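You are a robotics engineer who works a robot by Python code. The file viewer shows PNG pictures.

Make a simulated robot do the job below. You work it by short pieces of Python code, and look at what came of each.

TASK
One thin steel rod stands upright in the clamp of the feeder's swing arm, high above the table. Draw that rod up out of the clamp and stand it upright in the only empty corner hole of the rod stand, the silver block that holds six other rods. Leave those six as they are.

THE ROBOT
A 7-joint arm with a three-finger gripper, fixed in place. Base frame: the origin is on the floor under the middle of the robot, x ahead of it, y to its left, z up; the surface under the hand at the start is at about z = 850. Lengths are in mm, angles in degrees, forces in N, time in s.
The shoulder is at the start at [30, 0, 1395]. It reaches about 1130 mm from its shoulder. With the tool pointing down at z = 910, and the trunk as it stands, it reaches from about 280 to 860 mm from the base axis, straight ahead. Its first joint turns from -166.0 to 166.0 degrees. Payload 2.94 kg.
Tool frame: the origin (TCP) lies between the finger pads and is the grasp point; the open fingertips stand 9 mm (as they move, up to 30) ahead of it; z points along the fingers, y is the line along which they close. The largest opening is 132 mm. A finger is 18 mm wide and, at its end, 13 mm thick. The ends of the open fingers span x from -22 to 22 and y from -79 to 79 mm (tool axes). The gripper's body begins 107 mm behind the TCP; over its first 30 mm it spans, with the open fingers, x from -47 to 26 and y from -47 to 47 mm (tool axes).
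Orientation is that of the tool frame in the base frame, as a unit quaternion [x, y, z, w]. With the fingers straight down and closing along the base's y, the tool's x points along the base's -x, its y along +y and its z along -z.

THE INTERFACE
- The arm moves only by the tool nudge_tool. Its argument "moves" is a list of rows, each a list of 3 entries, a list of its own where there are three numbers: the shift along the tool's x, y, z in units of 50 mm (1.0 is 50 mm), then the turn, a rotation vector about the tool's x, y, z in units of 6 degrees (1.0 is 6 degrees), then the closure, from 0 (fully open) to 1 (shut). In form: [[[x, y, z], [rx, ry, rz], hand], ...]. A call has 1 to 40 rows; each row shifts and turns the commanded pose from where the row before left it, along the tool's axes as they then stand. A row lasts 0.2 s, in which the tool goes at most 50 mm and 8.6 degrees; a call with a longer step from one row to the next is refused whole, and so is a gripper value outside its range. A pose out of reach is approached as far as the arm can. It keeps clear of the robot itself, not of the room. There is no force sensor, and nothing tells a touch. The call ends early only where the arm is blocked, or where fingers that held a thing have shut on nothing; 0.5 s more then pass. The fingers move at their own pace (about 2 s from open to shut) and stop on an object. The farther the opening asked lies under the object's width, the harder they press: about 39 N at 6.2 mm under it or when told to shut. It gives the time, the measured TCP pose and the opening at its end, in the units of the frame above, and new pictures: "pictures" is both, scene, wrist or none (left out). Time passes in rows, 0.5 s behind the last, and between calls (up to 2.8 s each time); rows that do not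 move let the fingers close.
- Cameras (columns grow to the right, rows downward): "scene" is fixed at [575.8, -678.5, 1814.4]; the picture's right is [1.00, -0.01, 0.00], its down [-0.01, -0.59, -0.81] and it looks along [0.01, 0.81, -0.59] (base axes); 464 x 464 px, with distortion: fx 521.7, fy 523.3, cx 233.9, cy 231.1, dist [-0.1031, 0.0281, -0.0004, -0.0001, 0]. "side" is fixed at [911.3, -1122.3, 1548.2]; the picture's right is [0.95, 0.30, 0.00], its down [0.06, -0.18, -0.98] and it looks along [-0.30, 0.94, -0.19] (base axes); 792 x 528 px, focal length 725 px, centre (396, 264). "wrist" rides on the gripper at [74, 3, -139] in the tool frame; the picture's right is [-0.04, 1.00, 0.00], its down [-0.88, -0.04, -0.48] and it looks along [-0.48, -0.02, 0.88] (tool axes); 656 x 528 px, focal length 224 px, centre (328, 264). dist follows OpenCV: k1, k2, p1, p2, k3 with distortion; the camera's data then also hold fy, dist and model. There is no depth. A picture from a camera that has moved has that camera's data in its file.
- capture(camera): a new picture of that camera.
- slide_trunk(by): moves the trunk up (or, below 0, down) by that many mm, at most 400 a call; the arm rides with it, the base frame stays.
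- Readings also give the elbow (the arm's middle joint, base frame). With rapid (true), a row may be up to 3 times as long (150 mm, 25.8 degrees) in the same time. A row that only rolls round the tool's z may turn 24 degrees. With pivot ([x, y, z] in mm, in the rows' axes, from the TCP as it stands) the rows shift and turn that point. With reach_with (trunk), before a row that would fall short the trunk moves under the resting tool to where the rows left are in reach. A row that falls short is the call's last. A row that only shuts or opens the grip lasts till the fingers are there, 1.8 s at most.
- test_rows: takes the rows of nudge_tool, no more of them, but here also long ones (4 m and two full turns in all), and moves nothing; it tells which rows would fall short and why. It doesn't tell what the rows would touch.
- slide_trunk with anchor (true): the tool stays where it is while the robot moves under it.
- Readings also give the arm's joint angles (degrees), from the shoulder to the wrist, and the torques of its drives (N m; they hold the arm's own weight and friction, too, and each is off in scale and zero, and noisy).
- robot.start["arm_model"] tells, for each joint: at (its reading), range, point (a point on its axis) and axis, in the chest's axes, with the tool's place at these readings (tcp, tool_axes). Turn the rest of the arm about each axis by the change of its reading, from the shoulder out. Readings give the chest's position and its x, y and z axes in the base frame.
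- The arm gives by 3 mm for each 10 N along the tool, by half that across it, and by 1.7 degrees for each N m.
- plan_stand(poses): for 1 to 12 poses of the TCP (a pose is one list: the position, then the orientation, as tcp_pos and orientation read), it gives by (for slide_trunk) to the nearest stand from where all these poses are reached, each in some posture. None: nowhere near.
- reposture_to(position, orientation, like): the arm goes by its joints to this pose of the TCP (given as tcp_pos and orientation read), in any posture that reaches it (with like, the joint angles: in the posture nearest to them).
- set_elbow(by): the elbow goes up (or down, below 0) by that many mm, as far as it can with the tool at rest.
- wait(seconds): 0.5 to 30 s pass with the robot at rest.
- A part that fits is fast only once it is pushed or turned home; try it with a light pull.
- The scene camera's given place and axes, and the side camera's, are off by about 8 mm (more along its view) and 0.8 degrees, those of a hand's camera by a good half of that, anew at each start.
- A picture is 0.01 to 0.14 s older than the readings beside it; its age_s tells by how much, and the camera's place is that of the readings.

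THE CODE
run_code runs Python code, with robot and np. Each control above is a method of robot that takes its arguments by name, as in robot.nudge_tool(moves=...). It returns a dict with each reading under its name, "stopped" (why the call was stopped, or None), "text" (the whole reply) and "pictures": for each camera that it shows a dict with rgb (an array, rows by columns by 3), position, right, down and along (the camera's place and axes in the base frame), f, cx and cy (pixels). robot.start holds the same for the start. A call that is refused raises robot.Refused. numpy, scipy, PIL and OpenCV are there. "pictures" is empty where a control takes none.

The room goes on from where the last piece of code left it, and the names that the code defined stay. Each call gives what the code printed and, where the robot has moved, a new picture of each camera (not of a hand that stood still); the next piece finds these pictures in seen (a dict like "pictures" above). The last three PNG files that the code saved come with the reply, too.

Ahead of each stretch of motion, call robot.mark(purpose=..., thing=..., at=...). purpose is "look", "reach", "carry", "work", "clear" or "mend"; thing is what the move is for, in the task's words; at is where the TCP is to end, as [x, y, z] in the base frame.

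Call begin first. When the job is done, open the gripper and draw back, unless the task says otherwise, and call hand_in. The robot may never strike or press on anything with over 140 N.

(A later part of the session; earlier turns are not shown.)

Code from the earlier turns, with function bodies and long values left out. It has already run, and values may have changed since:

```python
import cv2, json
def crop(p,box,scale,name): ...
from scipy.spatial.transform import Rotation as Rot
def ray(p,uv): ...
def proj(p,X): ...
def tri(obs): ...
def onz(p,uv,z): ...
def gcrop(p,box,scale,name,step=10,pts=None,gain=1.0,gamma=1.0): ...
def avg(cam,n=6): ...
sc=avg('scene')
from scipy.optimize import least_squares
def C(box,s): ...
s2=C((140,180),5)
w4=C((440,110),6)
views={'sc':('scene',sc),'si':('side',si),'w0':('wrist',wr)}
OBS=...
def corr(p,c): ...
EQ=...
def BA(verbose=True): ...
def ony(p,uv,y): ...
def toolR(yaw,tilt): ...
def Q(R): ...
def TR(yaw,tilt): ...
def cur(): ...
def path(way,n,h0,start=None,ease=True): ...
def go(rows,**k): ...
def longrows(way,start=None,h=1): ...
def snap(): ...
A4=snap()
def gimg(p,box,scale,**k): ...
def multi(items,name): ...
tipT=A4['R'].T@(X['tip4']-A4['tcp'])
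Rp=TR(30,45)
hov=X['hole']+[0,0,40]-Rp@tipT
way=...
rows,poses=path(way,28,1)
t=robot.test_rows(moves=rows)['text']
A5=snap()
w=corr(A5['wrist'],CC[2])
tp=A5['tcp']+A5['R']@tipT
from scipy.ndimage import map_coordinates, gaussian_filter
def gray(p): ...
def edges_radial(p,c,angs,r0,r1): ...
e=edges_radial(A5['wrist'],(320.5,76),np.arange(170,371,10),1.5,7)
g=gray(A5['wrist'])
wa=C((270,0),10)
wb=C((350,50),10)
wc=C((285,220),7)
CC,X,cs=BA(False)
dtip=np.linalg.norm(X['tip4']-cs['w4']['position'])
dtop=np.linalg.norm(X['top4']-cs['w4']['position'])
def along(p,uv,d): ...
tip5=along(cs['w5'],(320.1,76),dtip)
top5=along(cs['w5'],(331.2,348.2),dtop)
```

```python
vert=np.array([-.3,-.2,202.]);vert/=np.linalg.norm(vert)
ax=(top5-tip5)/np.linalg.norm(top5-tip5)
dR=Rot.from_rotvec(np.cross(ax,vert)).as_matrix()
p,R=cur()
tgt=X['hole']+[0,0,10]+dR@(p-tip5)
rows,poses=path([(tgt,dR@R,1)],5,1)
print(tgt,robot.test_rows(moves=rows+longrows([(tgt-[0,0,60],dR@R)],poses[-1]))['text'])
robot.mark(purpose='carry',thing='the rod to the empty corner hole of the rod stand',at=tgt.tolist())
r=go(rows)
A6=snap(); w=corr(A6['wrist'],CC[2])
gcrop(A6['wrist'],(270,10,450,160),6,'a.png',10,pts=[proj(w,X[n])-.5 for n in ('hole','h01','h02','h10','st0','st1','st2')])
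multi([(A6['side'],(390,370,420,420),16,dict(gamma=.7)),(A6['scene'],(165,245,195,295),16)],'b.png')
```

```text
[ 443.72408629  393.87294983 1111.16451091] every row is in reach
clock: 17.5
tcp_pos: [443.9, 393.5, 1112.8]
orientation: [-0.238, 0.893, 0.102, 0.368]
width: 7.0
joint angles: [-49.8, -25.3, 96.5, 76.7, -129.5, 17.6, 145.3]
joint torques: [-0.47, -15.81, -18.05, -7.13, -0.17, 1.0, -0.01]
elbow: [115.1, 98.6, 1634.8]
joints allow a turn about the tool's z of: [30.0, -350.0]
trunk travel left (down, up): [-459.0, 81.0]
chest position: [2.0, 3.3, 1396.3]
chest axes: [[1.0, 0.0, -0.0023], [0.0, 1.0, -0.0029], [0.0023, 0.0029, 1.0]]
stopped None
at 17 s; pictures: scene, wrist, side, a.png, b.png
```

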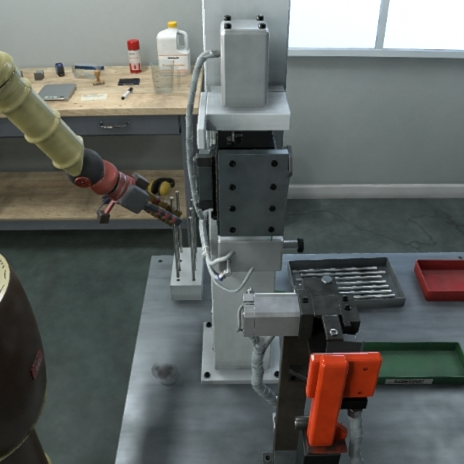

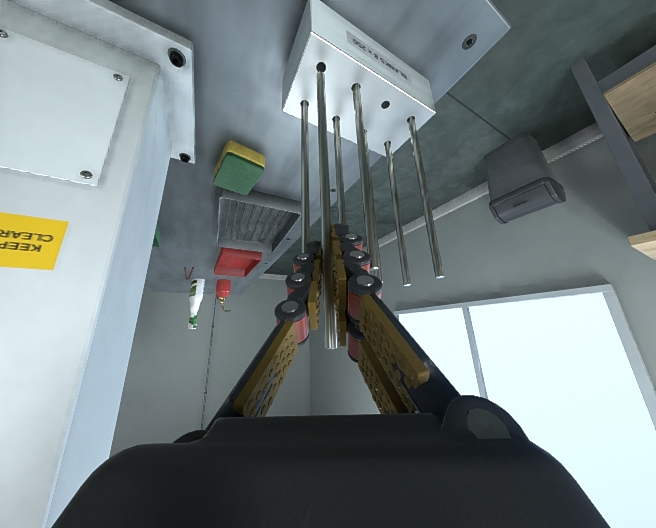

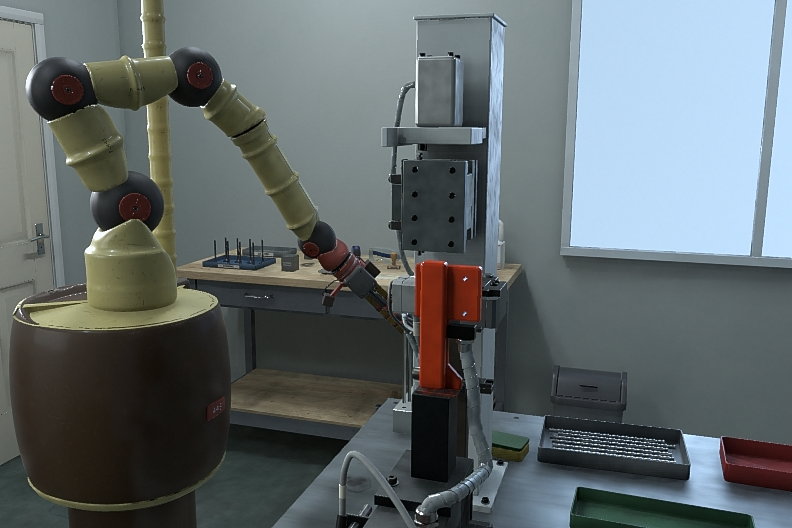

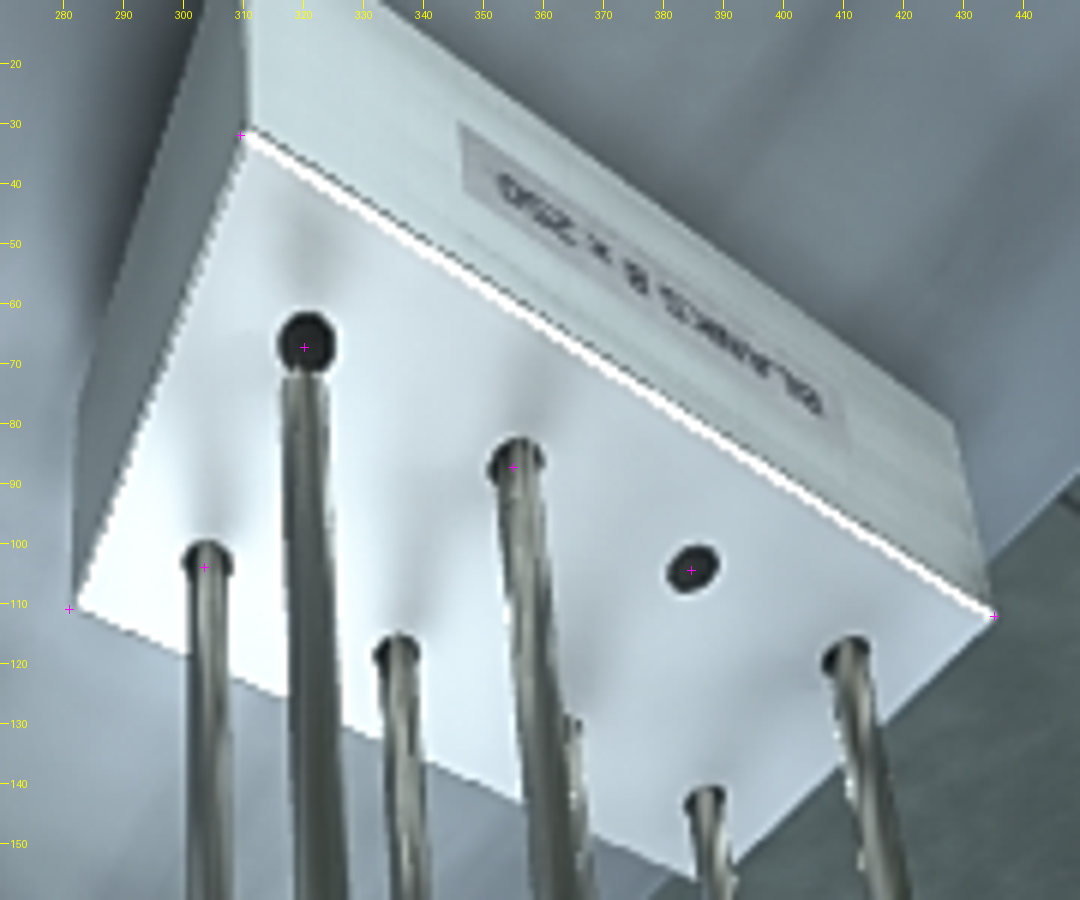

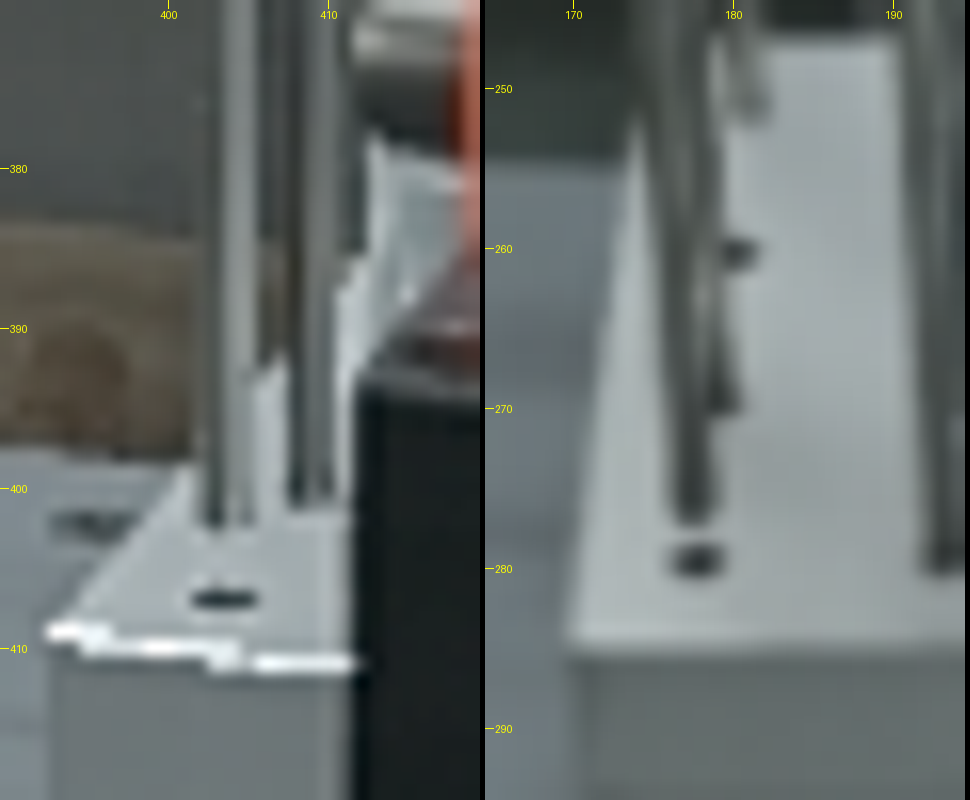

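```python
wd=C((270,10),6)
e=edges_radial(A6['wrist'],(321.1,67.4),np.arange(150,391,10),2,8); print(cv2.fitEllipse(e.astype(np.float32)), e[:,1].min(), e[:,0].min(), e[:,0].max())
e2=edges_radial(A6['wrist'],(385.4,104.8),np.arange(0,360,10),2,8); c2=cv2.fitEllipse(e2.astype(np.float32))[0]; print(c2)
def pnp(p,obs):
    w=corr(p,CC[2])
    f=lambda c: np.r_[np.concatenate([(proj(corr(w,c),X[n])-uv)/s_ for n,(uv,s_) in obs.items()]),c/np.array([1,1,1,.2,.2,.2])]
    s_=least_squares(f,np.zeros(6)); print('pnp',s_.x.round(2),s_.fun.round(1)); return corr(w,s_.x)
ob={'h02':(c2,.15),'h01':(wd(516,465),.4),'h10':(wd(208,566),.4),'st0':(wd(247,133),.5),'st1':(wd(73,608),.5),'st2':(wd(997,617),.5),'rt03':((439.3,276),.7)}
w6c=pnp(A6['wrist'],ob)
def circ(P):
    A=np.c_[2*P[:,:2],np.ones(len(P))]; s_=np.linalg.lstsq(A,(P[:,:2]**2).sum(1),rcond=None)[0]; return s_[:2],np.sqrt(s_[2]+s_[0]**2+s_[1]**2)
hc,hr=circ(np.array([onz(w6c,q,X['hole'][2]) for q in e])); print('hole',hc,hr,X['hole'])
tip6=along(w6c,(320.1,76),dtip); top6=along(w6c,(331.2,348.2),dtop); print(tip6,top6,tip6[:2]-hc,tip6[2]-X['hole'][2])
g=gray(A6['wrist'])
for v in (78,82,86,90,95,100,105): print(v,g[v,313:329].round())
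print(g[60:80,320].round())
print(proj(cs['si'],tip6),proj(cs['sc'],tip6),proj(cs['si'],X['hole']),proj(cs['sc'],X['hole']))
print(gray(A6['side'])[399:410,399:409].round()); print(gray(A6['scene'])[272:283,173:183].round())
```

```text
((321.16552734375, 67.4795913696289), (9.742206573486328, 10.931607246398926), 3.2799761295318604) 62.05000000000002 316.15000000000003 325.95
(385.5031433105469, 104.84500122070312)
pnp [-0.31  0.77 -0.81 -0.03  0.02 -0.09] [ 0.4  0.  -0.1  0.4 -0.1 -0.3 -0.8  0.2 -0.1 -0.4 -0.7 -0.5  0.6  0.8 -0.3  0.8 -0.8 -0.2  0.1 -0.5]
hole [448.13030771 395.65871044] 4.824366411949273 [448.1086354  395.81799544 905.36109514]
[448.60109955 394.35888315 917.24807043] [ 447.07792709  394.66911206 1166.55322005] [ 0.47079185 -1.29982729] 11.886975283071479
78 [226. 227. 232. 202. 127. 113. 104. 110.  88.  94. 142. 156. 248. 241. 238. 237.]
82 [233. 235. 242. 212. 116.  91. 106. 110.  88.  83. 116. 124. 252. 243. 239. 239.]
86 [238. 240. 246. 242. 104.  81.  97. 110.  92.  82. 114. 154. 252. 244. 241. 240.]
90 [240. 242. 247. 246. 104.  71.  88. 106.  93.  82. 112. 192. 243. 245. 242. 241.]
95 [244. 245. 250. 255. 107.  65.  89.  94.  91.  79.  95. 193. 197. 250. 247. 244.]
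100 [250. 250. 253. 255. 156.  76.  84.  88.  87.  81.  80. 134. 205. 253. 250. 247.]
105 [253. 253. 254. 255. 162.  78.  79.  86.  85.  82.  82.  95. 144. 255. 251. 250.]
[207. 208.  65.  26.  39.  42.  40.  40.  43.  43.  41.  72. 117. 109. 110. 108. 112. 111. 110. 109.]
[404.19799196 402.80590445] [178.20576846 277.05392726] [404.14091839 407.44021794] [178.33988919 280.08711246]
[[ 99.  90. 135.  95.  46.  95. 111. 151. 145.  33.]
 [102. 121. 168. 102.  43.  96. 102. 152. 129.  25.]
 [114. 159. 163.  94.  40. 110.  97. 151. 141.  60.]
 [152. 158. 155.  98.  37. 107.  88. 146. 146. 151.]
 [153. 147. 149. 158. 119. 144. 153. 144. 140. 144.]
 [149. 147. 146. 151. 152. 150. 147. 142. 142. 143.]
 [148. 147. 147. 154. 154. 152. 149. 146. 143. 143.]
 [148. 149. 155. 166. 123. 149. 142. 153. 146. 143.]
 [150. 151. 158.  51.  27.  32.  44. 135. 147. 144.]
 [147. 147. 154. 165. 148. 147. 161. 153. 146. 144.]
 [142. 140. 140. 147. 144. 145. 144. 143. 141. 142.]]
[[176. 176. 171. 119.  66.  72. 132. 152. 154. 155.]
 [175. 175. 174. 123.  65.  69. 126. 153. 154. 153.]
 [175. 175. 174. 122.  63.  65. 116. 154. 156. 153.]
 [176. 175. 174. 121.  60.  65. 111. 155. 155. 154.]
 [176. 176. 175. 130.  64.  66. 114. 158. 158. 157.]
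 [178. 177. 177. 154.  94.  95. 146. 164. 161. 160.]
 [178. 176. 178. 174. 159. 149. 159. 167. 164. 162.]
 [178. 178. 176. 145.  95.  70. 100. 155. 165. 164.]
 [179. 179. 177. 138.  76.  56.  98. 156. 166. 165.]
 [180. 179. 179. 170. 153. 146. 158. 167. 166. 164.]
 [180. 179. 178. 178. 175. 173. 171. 166. 164. 164.]]
at 17 s; pictures: none, as the robot has not moved
```

```python
p,R=cur()
tgt=p+[0,0.9,-9.5]
rows,poses=path([(tgt,R,1)],3,1)
robot.mark(purpose='carry',thing='the rod into the empty corner hole of the rod stand',at=(p+[0,.9,-60]).tolist())
r=go(rows)
def track(Aref,cref,A,names,rad=7):
    w=corr(A['wrist'],CC[2]); g0=gray(Aref['wrist']); g1=gray(A['wrist']); ob={}
    for n in names:
        u=np.arange(-rad,rad+.1,.7); gx,gy=np.meshgrid(u,u); Pn=X[n]+np.c_[gx.ravel(),gy.ravel(),0*gx.ravel()]
        a=np.array([proj(cref,q) for q in Pn]); b=np.array([proj(w,q) for q in Pn])
        t=map_coordinates(g0,[a[:,1]-.5,a[:,0]-.5],order=1); t=(t-t.mean())/t.std()
        def f(d):
            v=map_coordinates(g1,[b[:,1]-.5+d[1],b[:,0]-.5+d[0]],order=1); return (v-v.mean())/v.std()-t
        best=min(((i,j) for i in range(-3,4) for j in range(-3,4)),key=lambda d:(f(d)**2).sum())
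        s_=least_squares(f,np.array(best,float)+.01,diff_step=None)
        ob[n]=(proj(w,X[n])+s_.x,.2)
    return pnp(A['wrist'],ob)
def state(A):
    c=track(A6,w6c,A,['h01','h02','h10','st0','st1','st2'])
    tip=along(c,(320.65,76),dtip-.4); top=along(c,(331.2,348.2),dtop)
    print('tip off',(tip-[hc[0],hc[1],X['hole'][2]]).round(2),'lean',(top-tip).round(1)); return c,tip,top
A7=snap(); c7,tip7,top7=state(A7)
multi([(A7['wrist'],(305,55,337,105),14),(A7['side'],(392,380,417,420),16,dict(gamma=.7)),(A7['scene'],(167,255,192,295),16)],'a.png')
```

```text
clock: 18.5
tcp_pos: [443.4, 394.3, 1102.3]
orientation: [-0.238, 0.893, 0.102, 0.368]
width: 7.0
joint angles: [-49.9, -23.3, 96.5, 75.9, -132.1, 18.4, 148.2]
joint torques: [-0.66, -16.59, -17.63, -7.31, -0.29, 1.1, 0.05]
elbow: [118.1, 105.5, 1628.9]
joints allow a turn about the tool's z of: [20.0, -350.0]
trunk travel left (down, up): [-459.0, 81.0]
chest position: [2.0, 3.4, 1396.3]
chest axes: [[1.0, 0.0, -0.0024], [0.0, 1.0, -0.0029], [0.0024, 0.0029, 1.0]]
stopped None
pnp [-0.32  0.38 -0.64 -0.04  0.03 -0.  ] [-0.3 -0.3  0.3  0.1  0.6  0.6 -0.4 -0.2 -0.3 -0.2  0.1  0.2 -0.3  0.4 -0.6 -0.2  0.1 -0. ]
tip off [0.26 0.26 1.89] lean [ -1.   -0.4 249. ]
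at 18 s; pictures: scene, wrist, side, a.png
```

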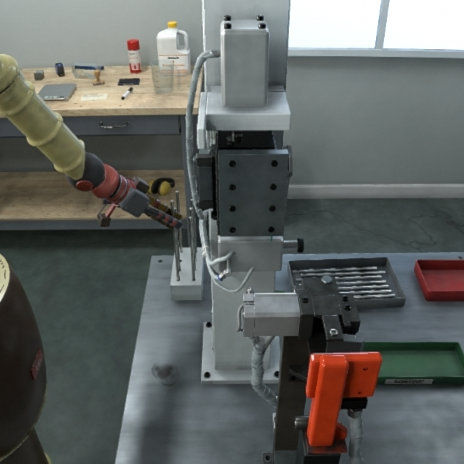

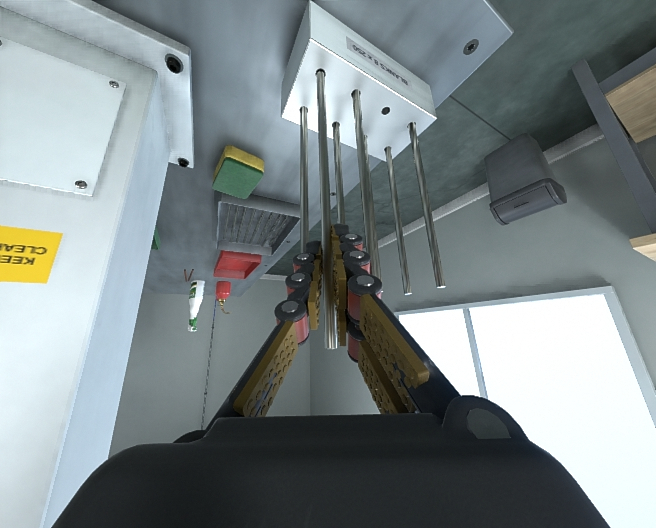

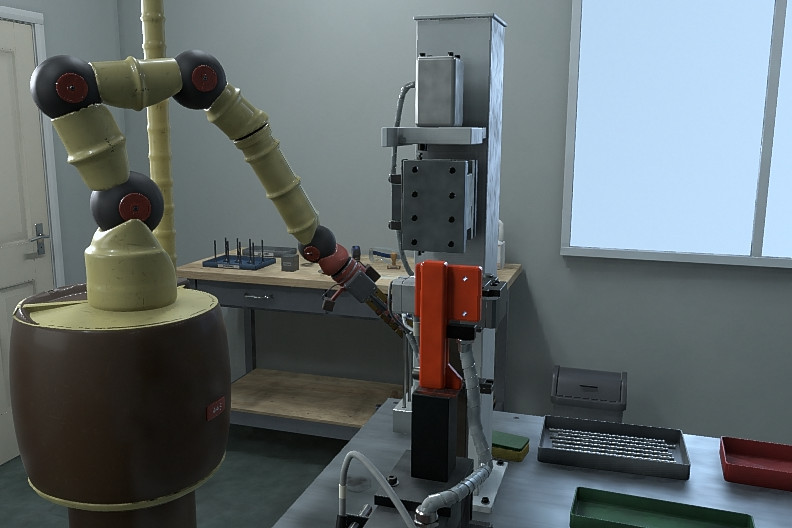

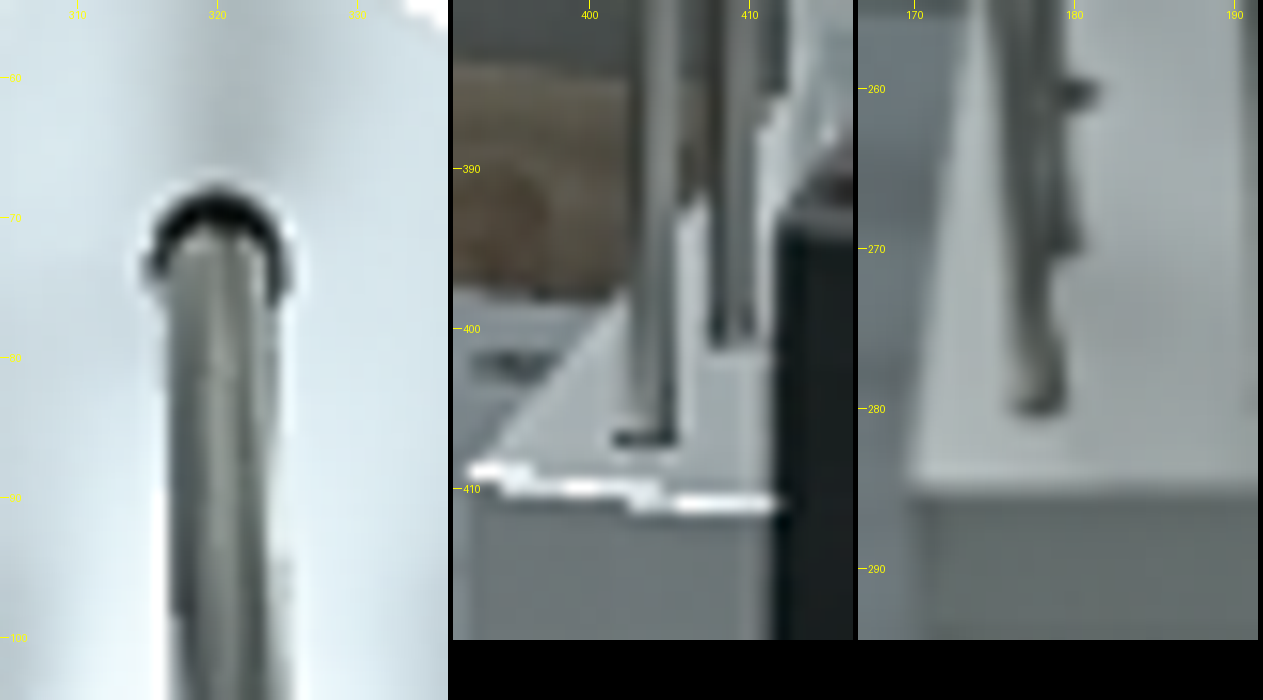

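```python
p,R=cur()
def shifts(ds,h=1): 
    R=cur()[1]; return [[(R.T@np.array(d,float)/50).tolist(),[0,0,0],h] for d in ds]
print(robot.test_rows(moves=shifts([[0,0,-10]]*5))['text'])
robot.mark(purpose='carry',thing='the rod into the empty corner hole of the rod stand',at=(p+[0,0,-50]).tolist())
r=go(shifts([[-.25,-.25,-1],[0,0,-2],[0,0,-3],[0,0,-4]]))
A8=snap(); c8,tip8,top8=state(A8)
multi([(A8['wrist'],(305,55,337,105),12),(A8['wrist'],(315,325,345,365),12),(A8['side'],(392,380,417,420),12,dict(gamma=.7)),(A8['scene'],(167,255,192,295),12)],'a.png')
```

```text
every row is in reach
clock: 19.7
tcp_pos: [442.9, 394.4, 1091.1]
orientation: [-0.238, 0.893, 0.102, 0.368]
width: 7.4
joint angles: [-50.0, -21.4, 96.5, 75.5, -134.9, 19.4, 151.2]
joint torques: [0.02, -16.43, -17.25, -6.58, -0.3, 0.89, 0.06]
elbow: [124.0, 109.3, 1624.4]
joints allow a turn about the tool's z of: [20.0, -350.0]
trunk travel left (down, up): [-459.0, 81.0]
chest position: [3.0, 2.9, 1397.1]
chest axes: [[1.0, 0.0, -0.0022], [0.0, 1.0, -0.0028], [0.0022, 0.0028, 1.0]]
stopped None
pnp [ 0.27  1.54 -0.79 -0.08  0.19 -0.09] [ 0.3  0.3  0.1  0.1 -0.  -0.2  0.1  0.4 -1.2  0.1  0.6 -0.5  0.3  1.5 -0.8 -0.4  1.  -0.4]
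tip off [-0.13 -0.09 -8.31] lean [ -1.1  -0.6 249. ]
at 20 s; pictures: scene, wrist, side, a.png
```

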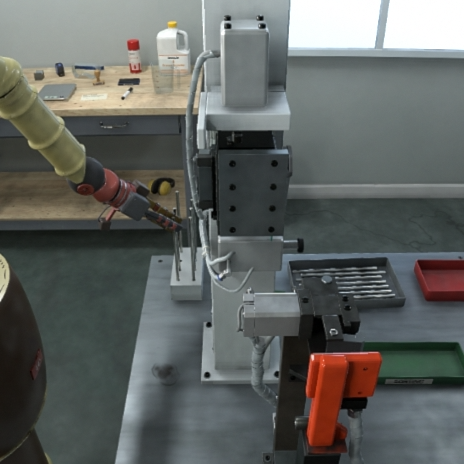

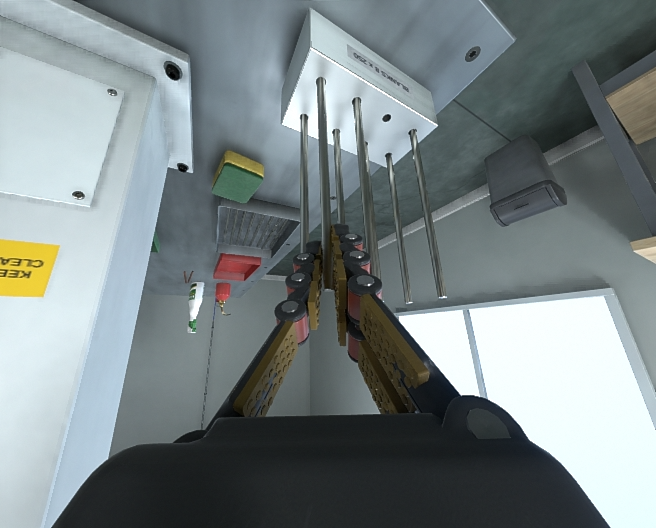

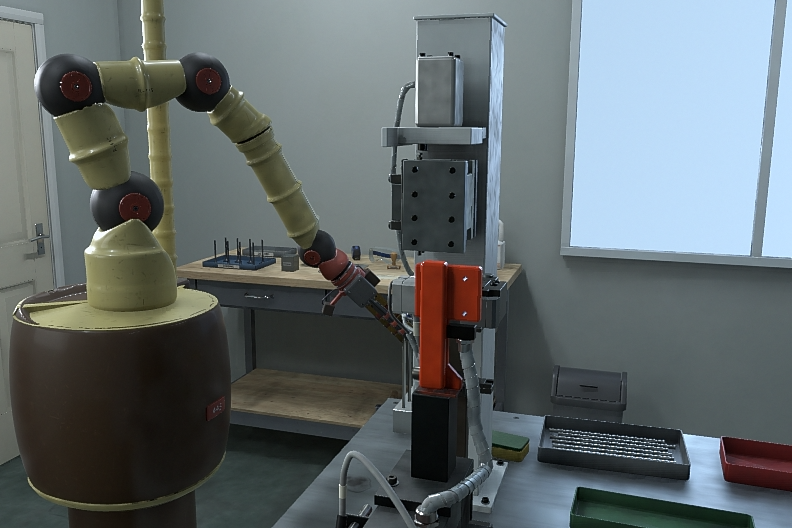

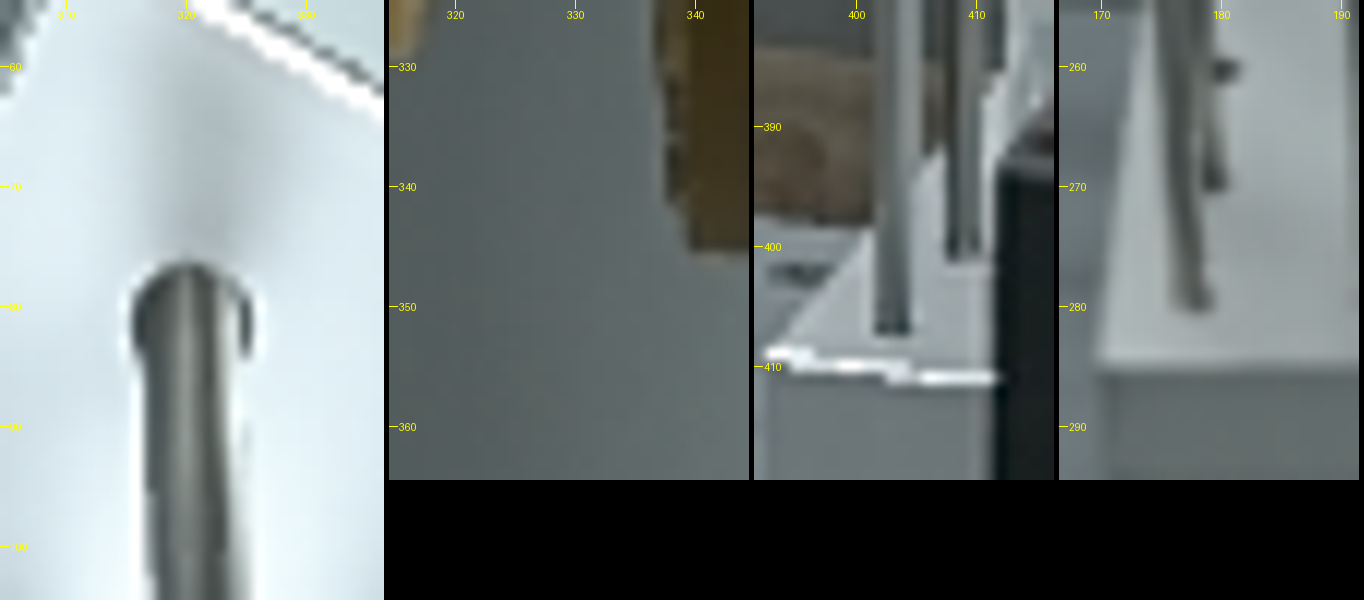

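```python
exp=np.array([hc[0]-.3,hc[1]-.2,1107.6])
print(proj(c8,exp),proj(cs['sc'],exp))
gcrop(A8['wrist'],(280,210,460,320),7,'a.png',10,gamma=.6,pts=[proj(c8,q)-.5 for q in [exp]+[X[n] for n in ('rt01','rt03','rt10','rt11','rt12')]])
multi([(A8['scene'],(150,180,205,300),8,dict(pts=[proj(cs['sc'],exp)-.5])),(A7['scene'],(150,180,205,300),8),(A8['side'],(370,300,425,420),8,dict(gamma=.6,pts=[proj(cs['si'],exp)-.5]))],'b.png')
```

```text
[328.92933218 290.08656495] [173.15880875 217.68468749]
at 20 s; pictures: a.png, b.png
```

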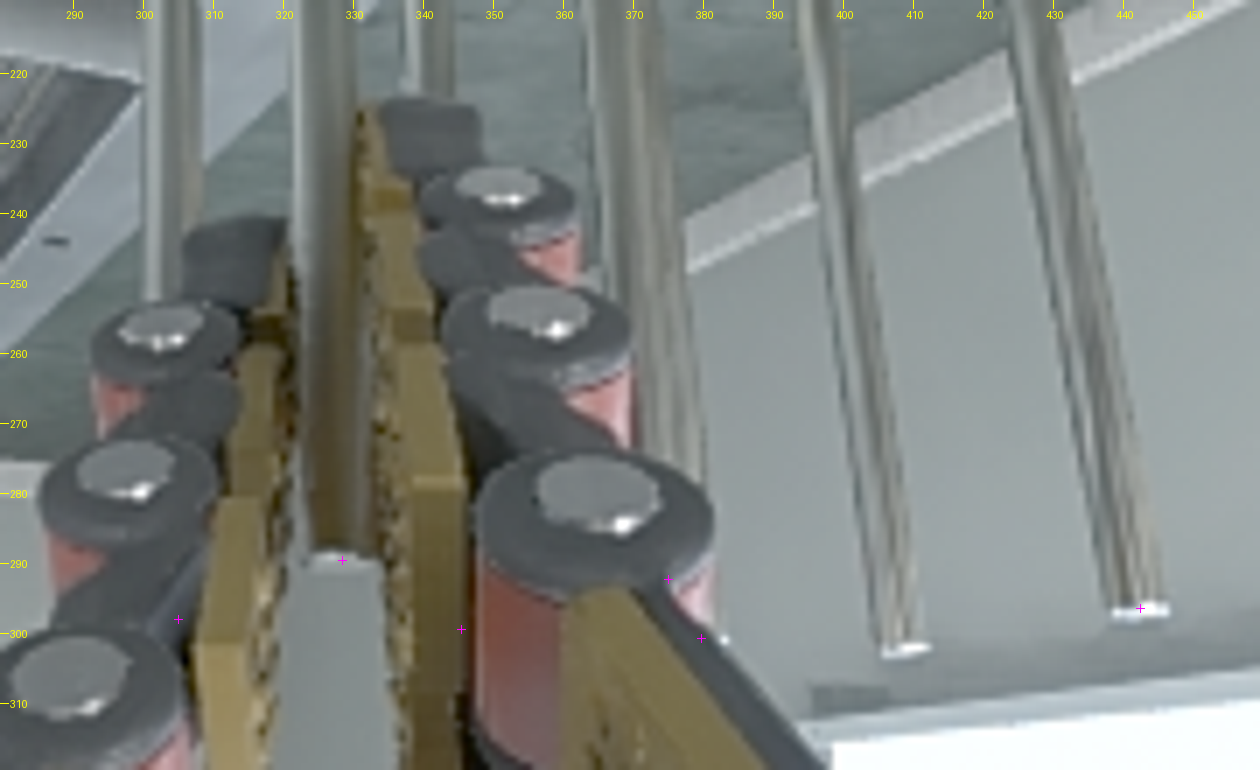

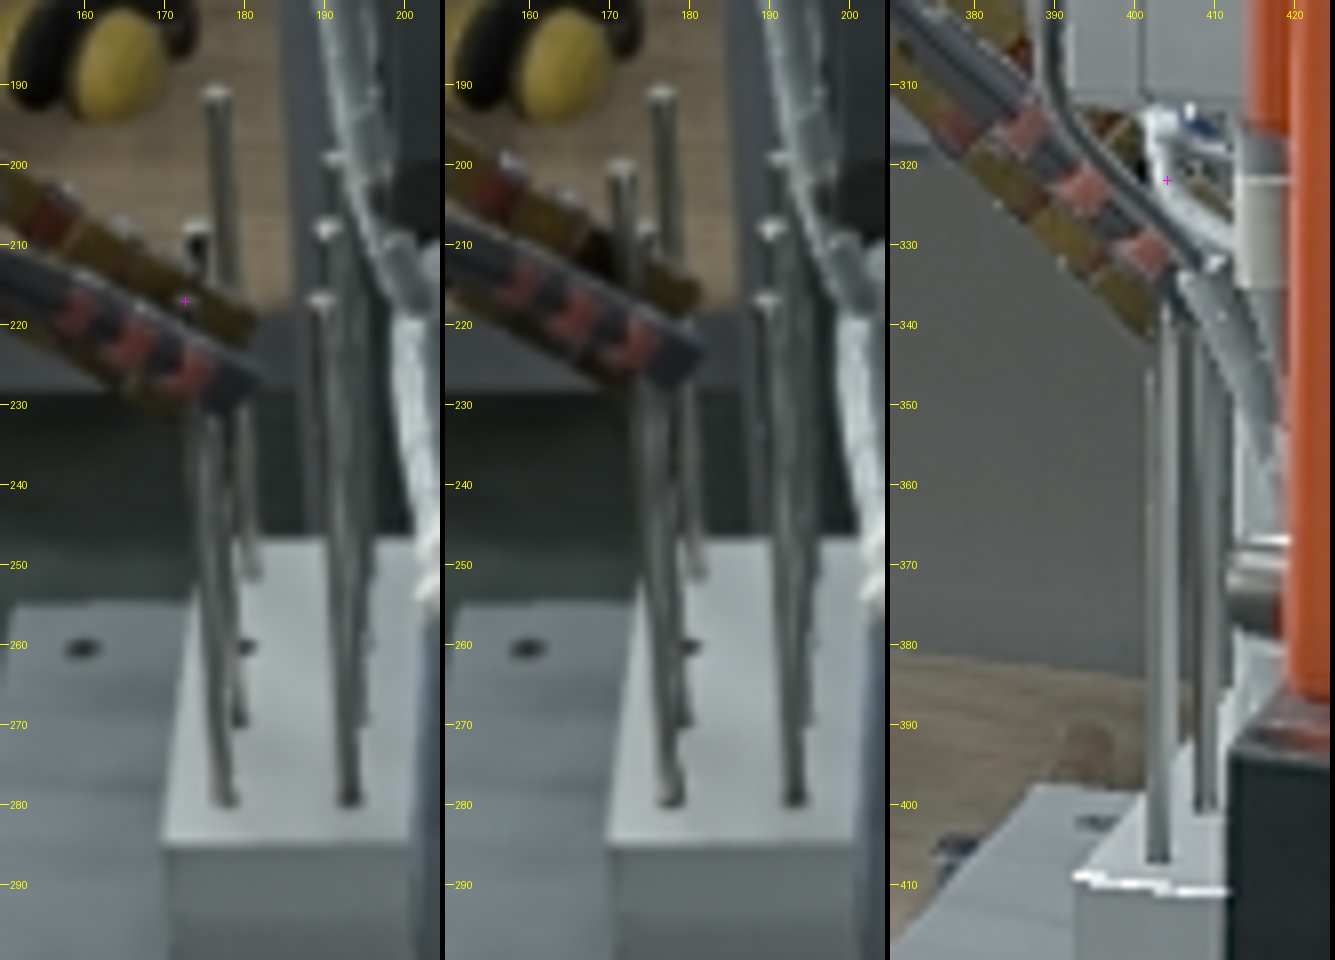

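```python
p,R=cur()
back=-R[:,2]*np.array([.75,.75,1.2]); back/=np.linalg.norm(back)
steps=[(5,.85),(12,.85),(20,.85),(26,.8),(28,.5),(26,.2),(20,0),(12,0),(5,0)]
rows=[[[0,0,0],[0,0,0],.85]]+[[(R.T@back*d/50).tolist(),[0,0,0],h] for d,h in steps]
t=robot.test_rows(moves=rows)['text'];print(t); assert 'every row' in t
robot.mark(purpose='clear',thing='the rod in the rod stand',at=(p+back*sum(d for d,h in steps)).tolist())
r=go(rows)
A9=snap(); w=corr(A9['wrist'],CC[2])
gcrop(A9['wrist'],(260,0,440,260),4,'a.png',20,pts=[proj(w,q)-.5 for q in [exp]+[X[n] for n in ('hole','rt01','rt03','rt10','rt11','rt12')]])
multi([(A9['scene'],(155,180,215,305),8,dict(pts=[proj(cs['sc'],exp)-.5])),(sc,(155,180,215,305),8)],'b.png')
```

```text
every row is in reach
clock: 22.8
tcp_pos: [373.1, 351.9, 1222.0]
orientation: [-0.237, 0.893, 0.102, 0.369]
width: 126.0
joint angles: [-55.2, -34.5, 72.5, 108.0, -115.2, 19.2, 135.2]
joint torques: [-0.13, -10.53, -15.93, -7.21, -0.23, 0.7, 0.07]
elbow: [53.7, 35.0, 1731.8]
joints allow a turn about the tool's z of: [80.0, -340.0]
trunk travel left (down, up): [-461.0, 79.0]
chest position: [2.6, 3.6, 1396.3]
chest axes: [[1.0, 0.0, -0.0016], [0.0, 1.0, -0.0024], [0.0016, 0.0024, 1.0]]
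stopped None
at 23 s; pictures: scene, wrist, side, a.png, b.png
```

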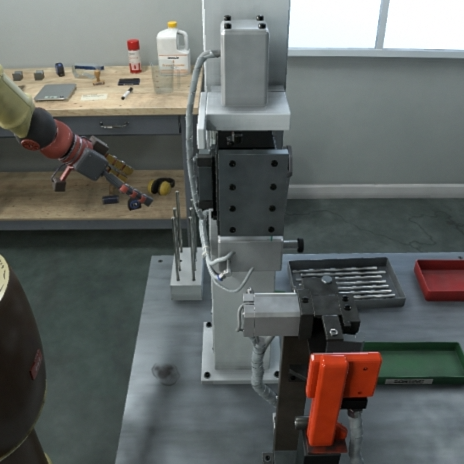

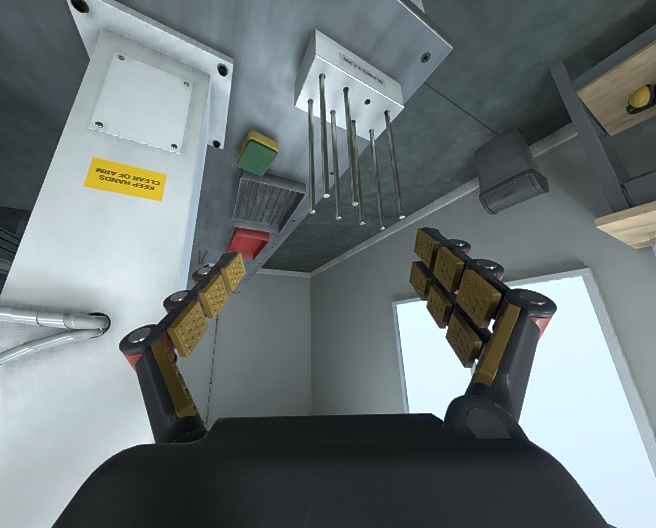

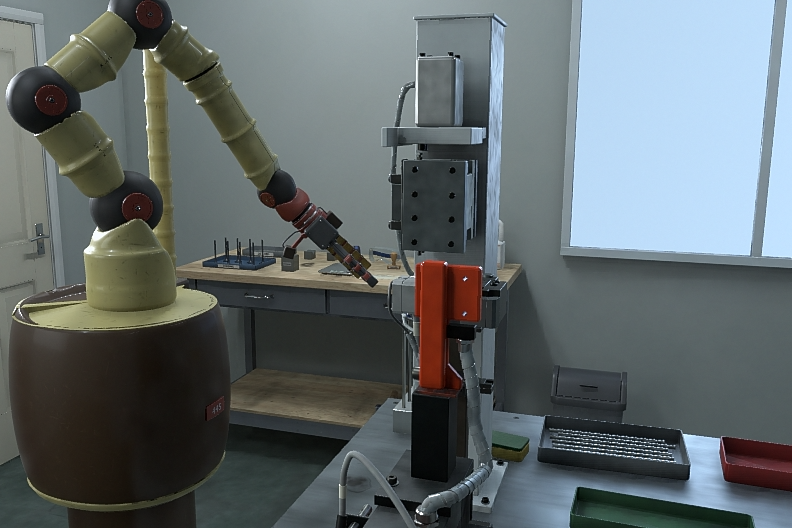

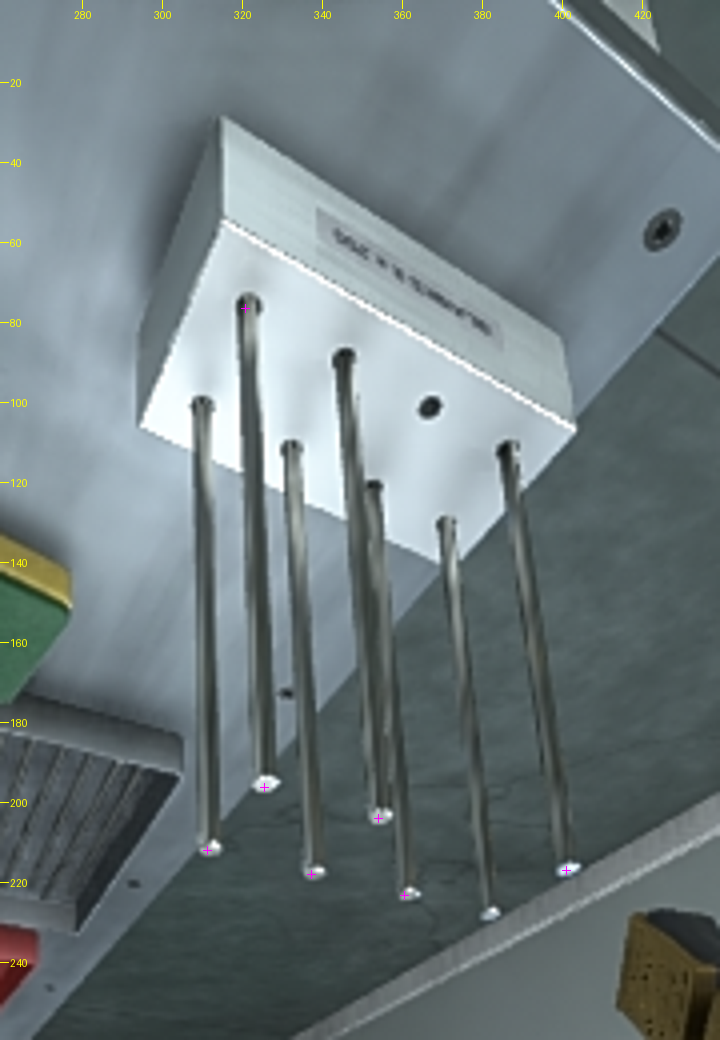

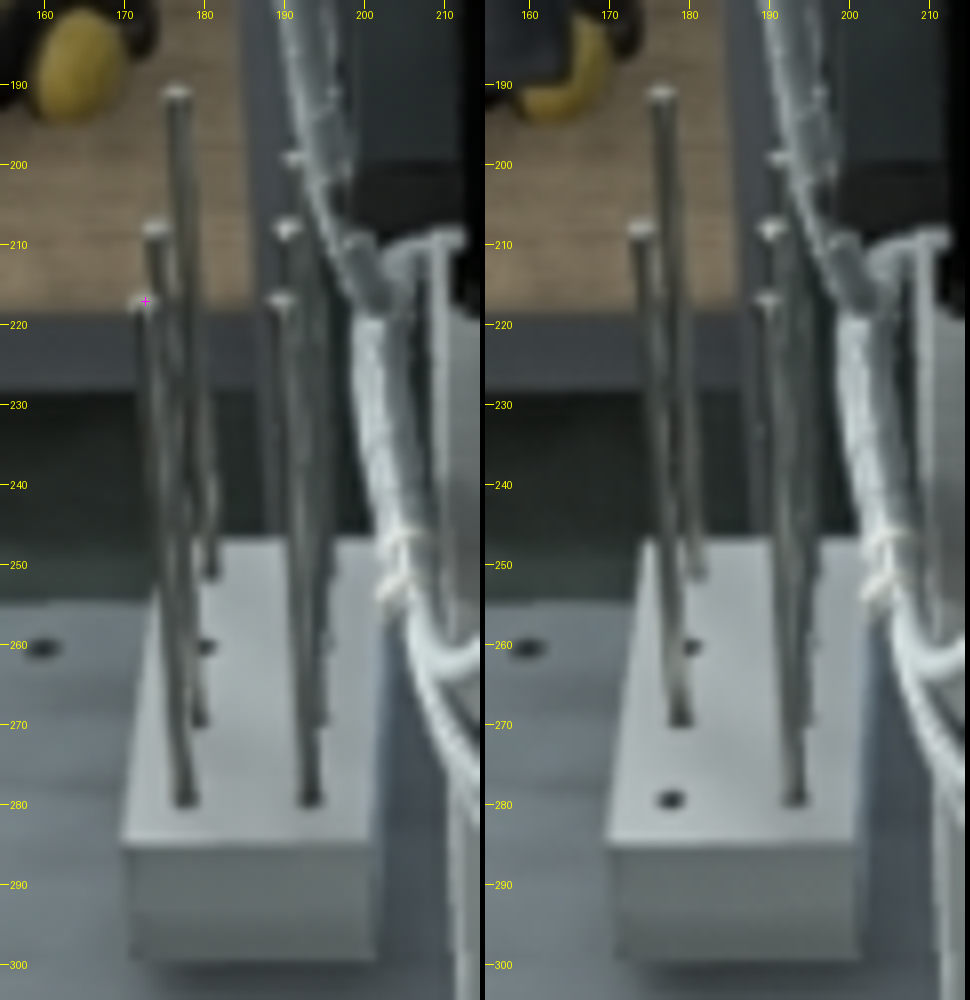

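Request:
hand_in()

```text
Handed in.
```

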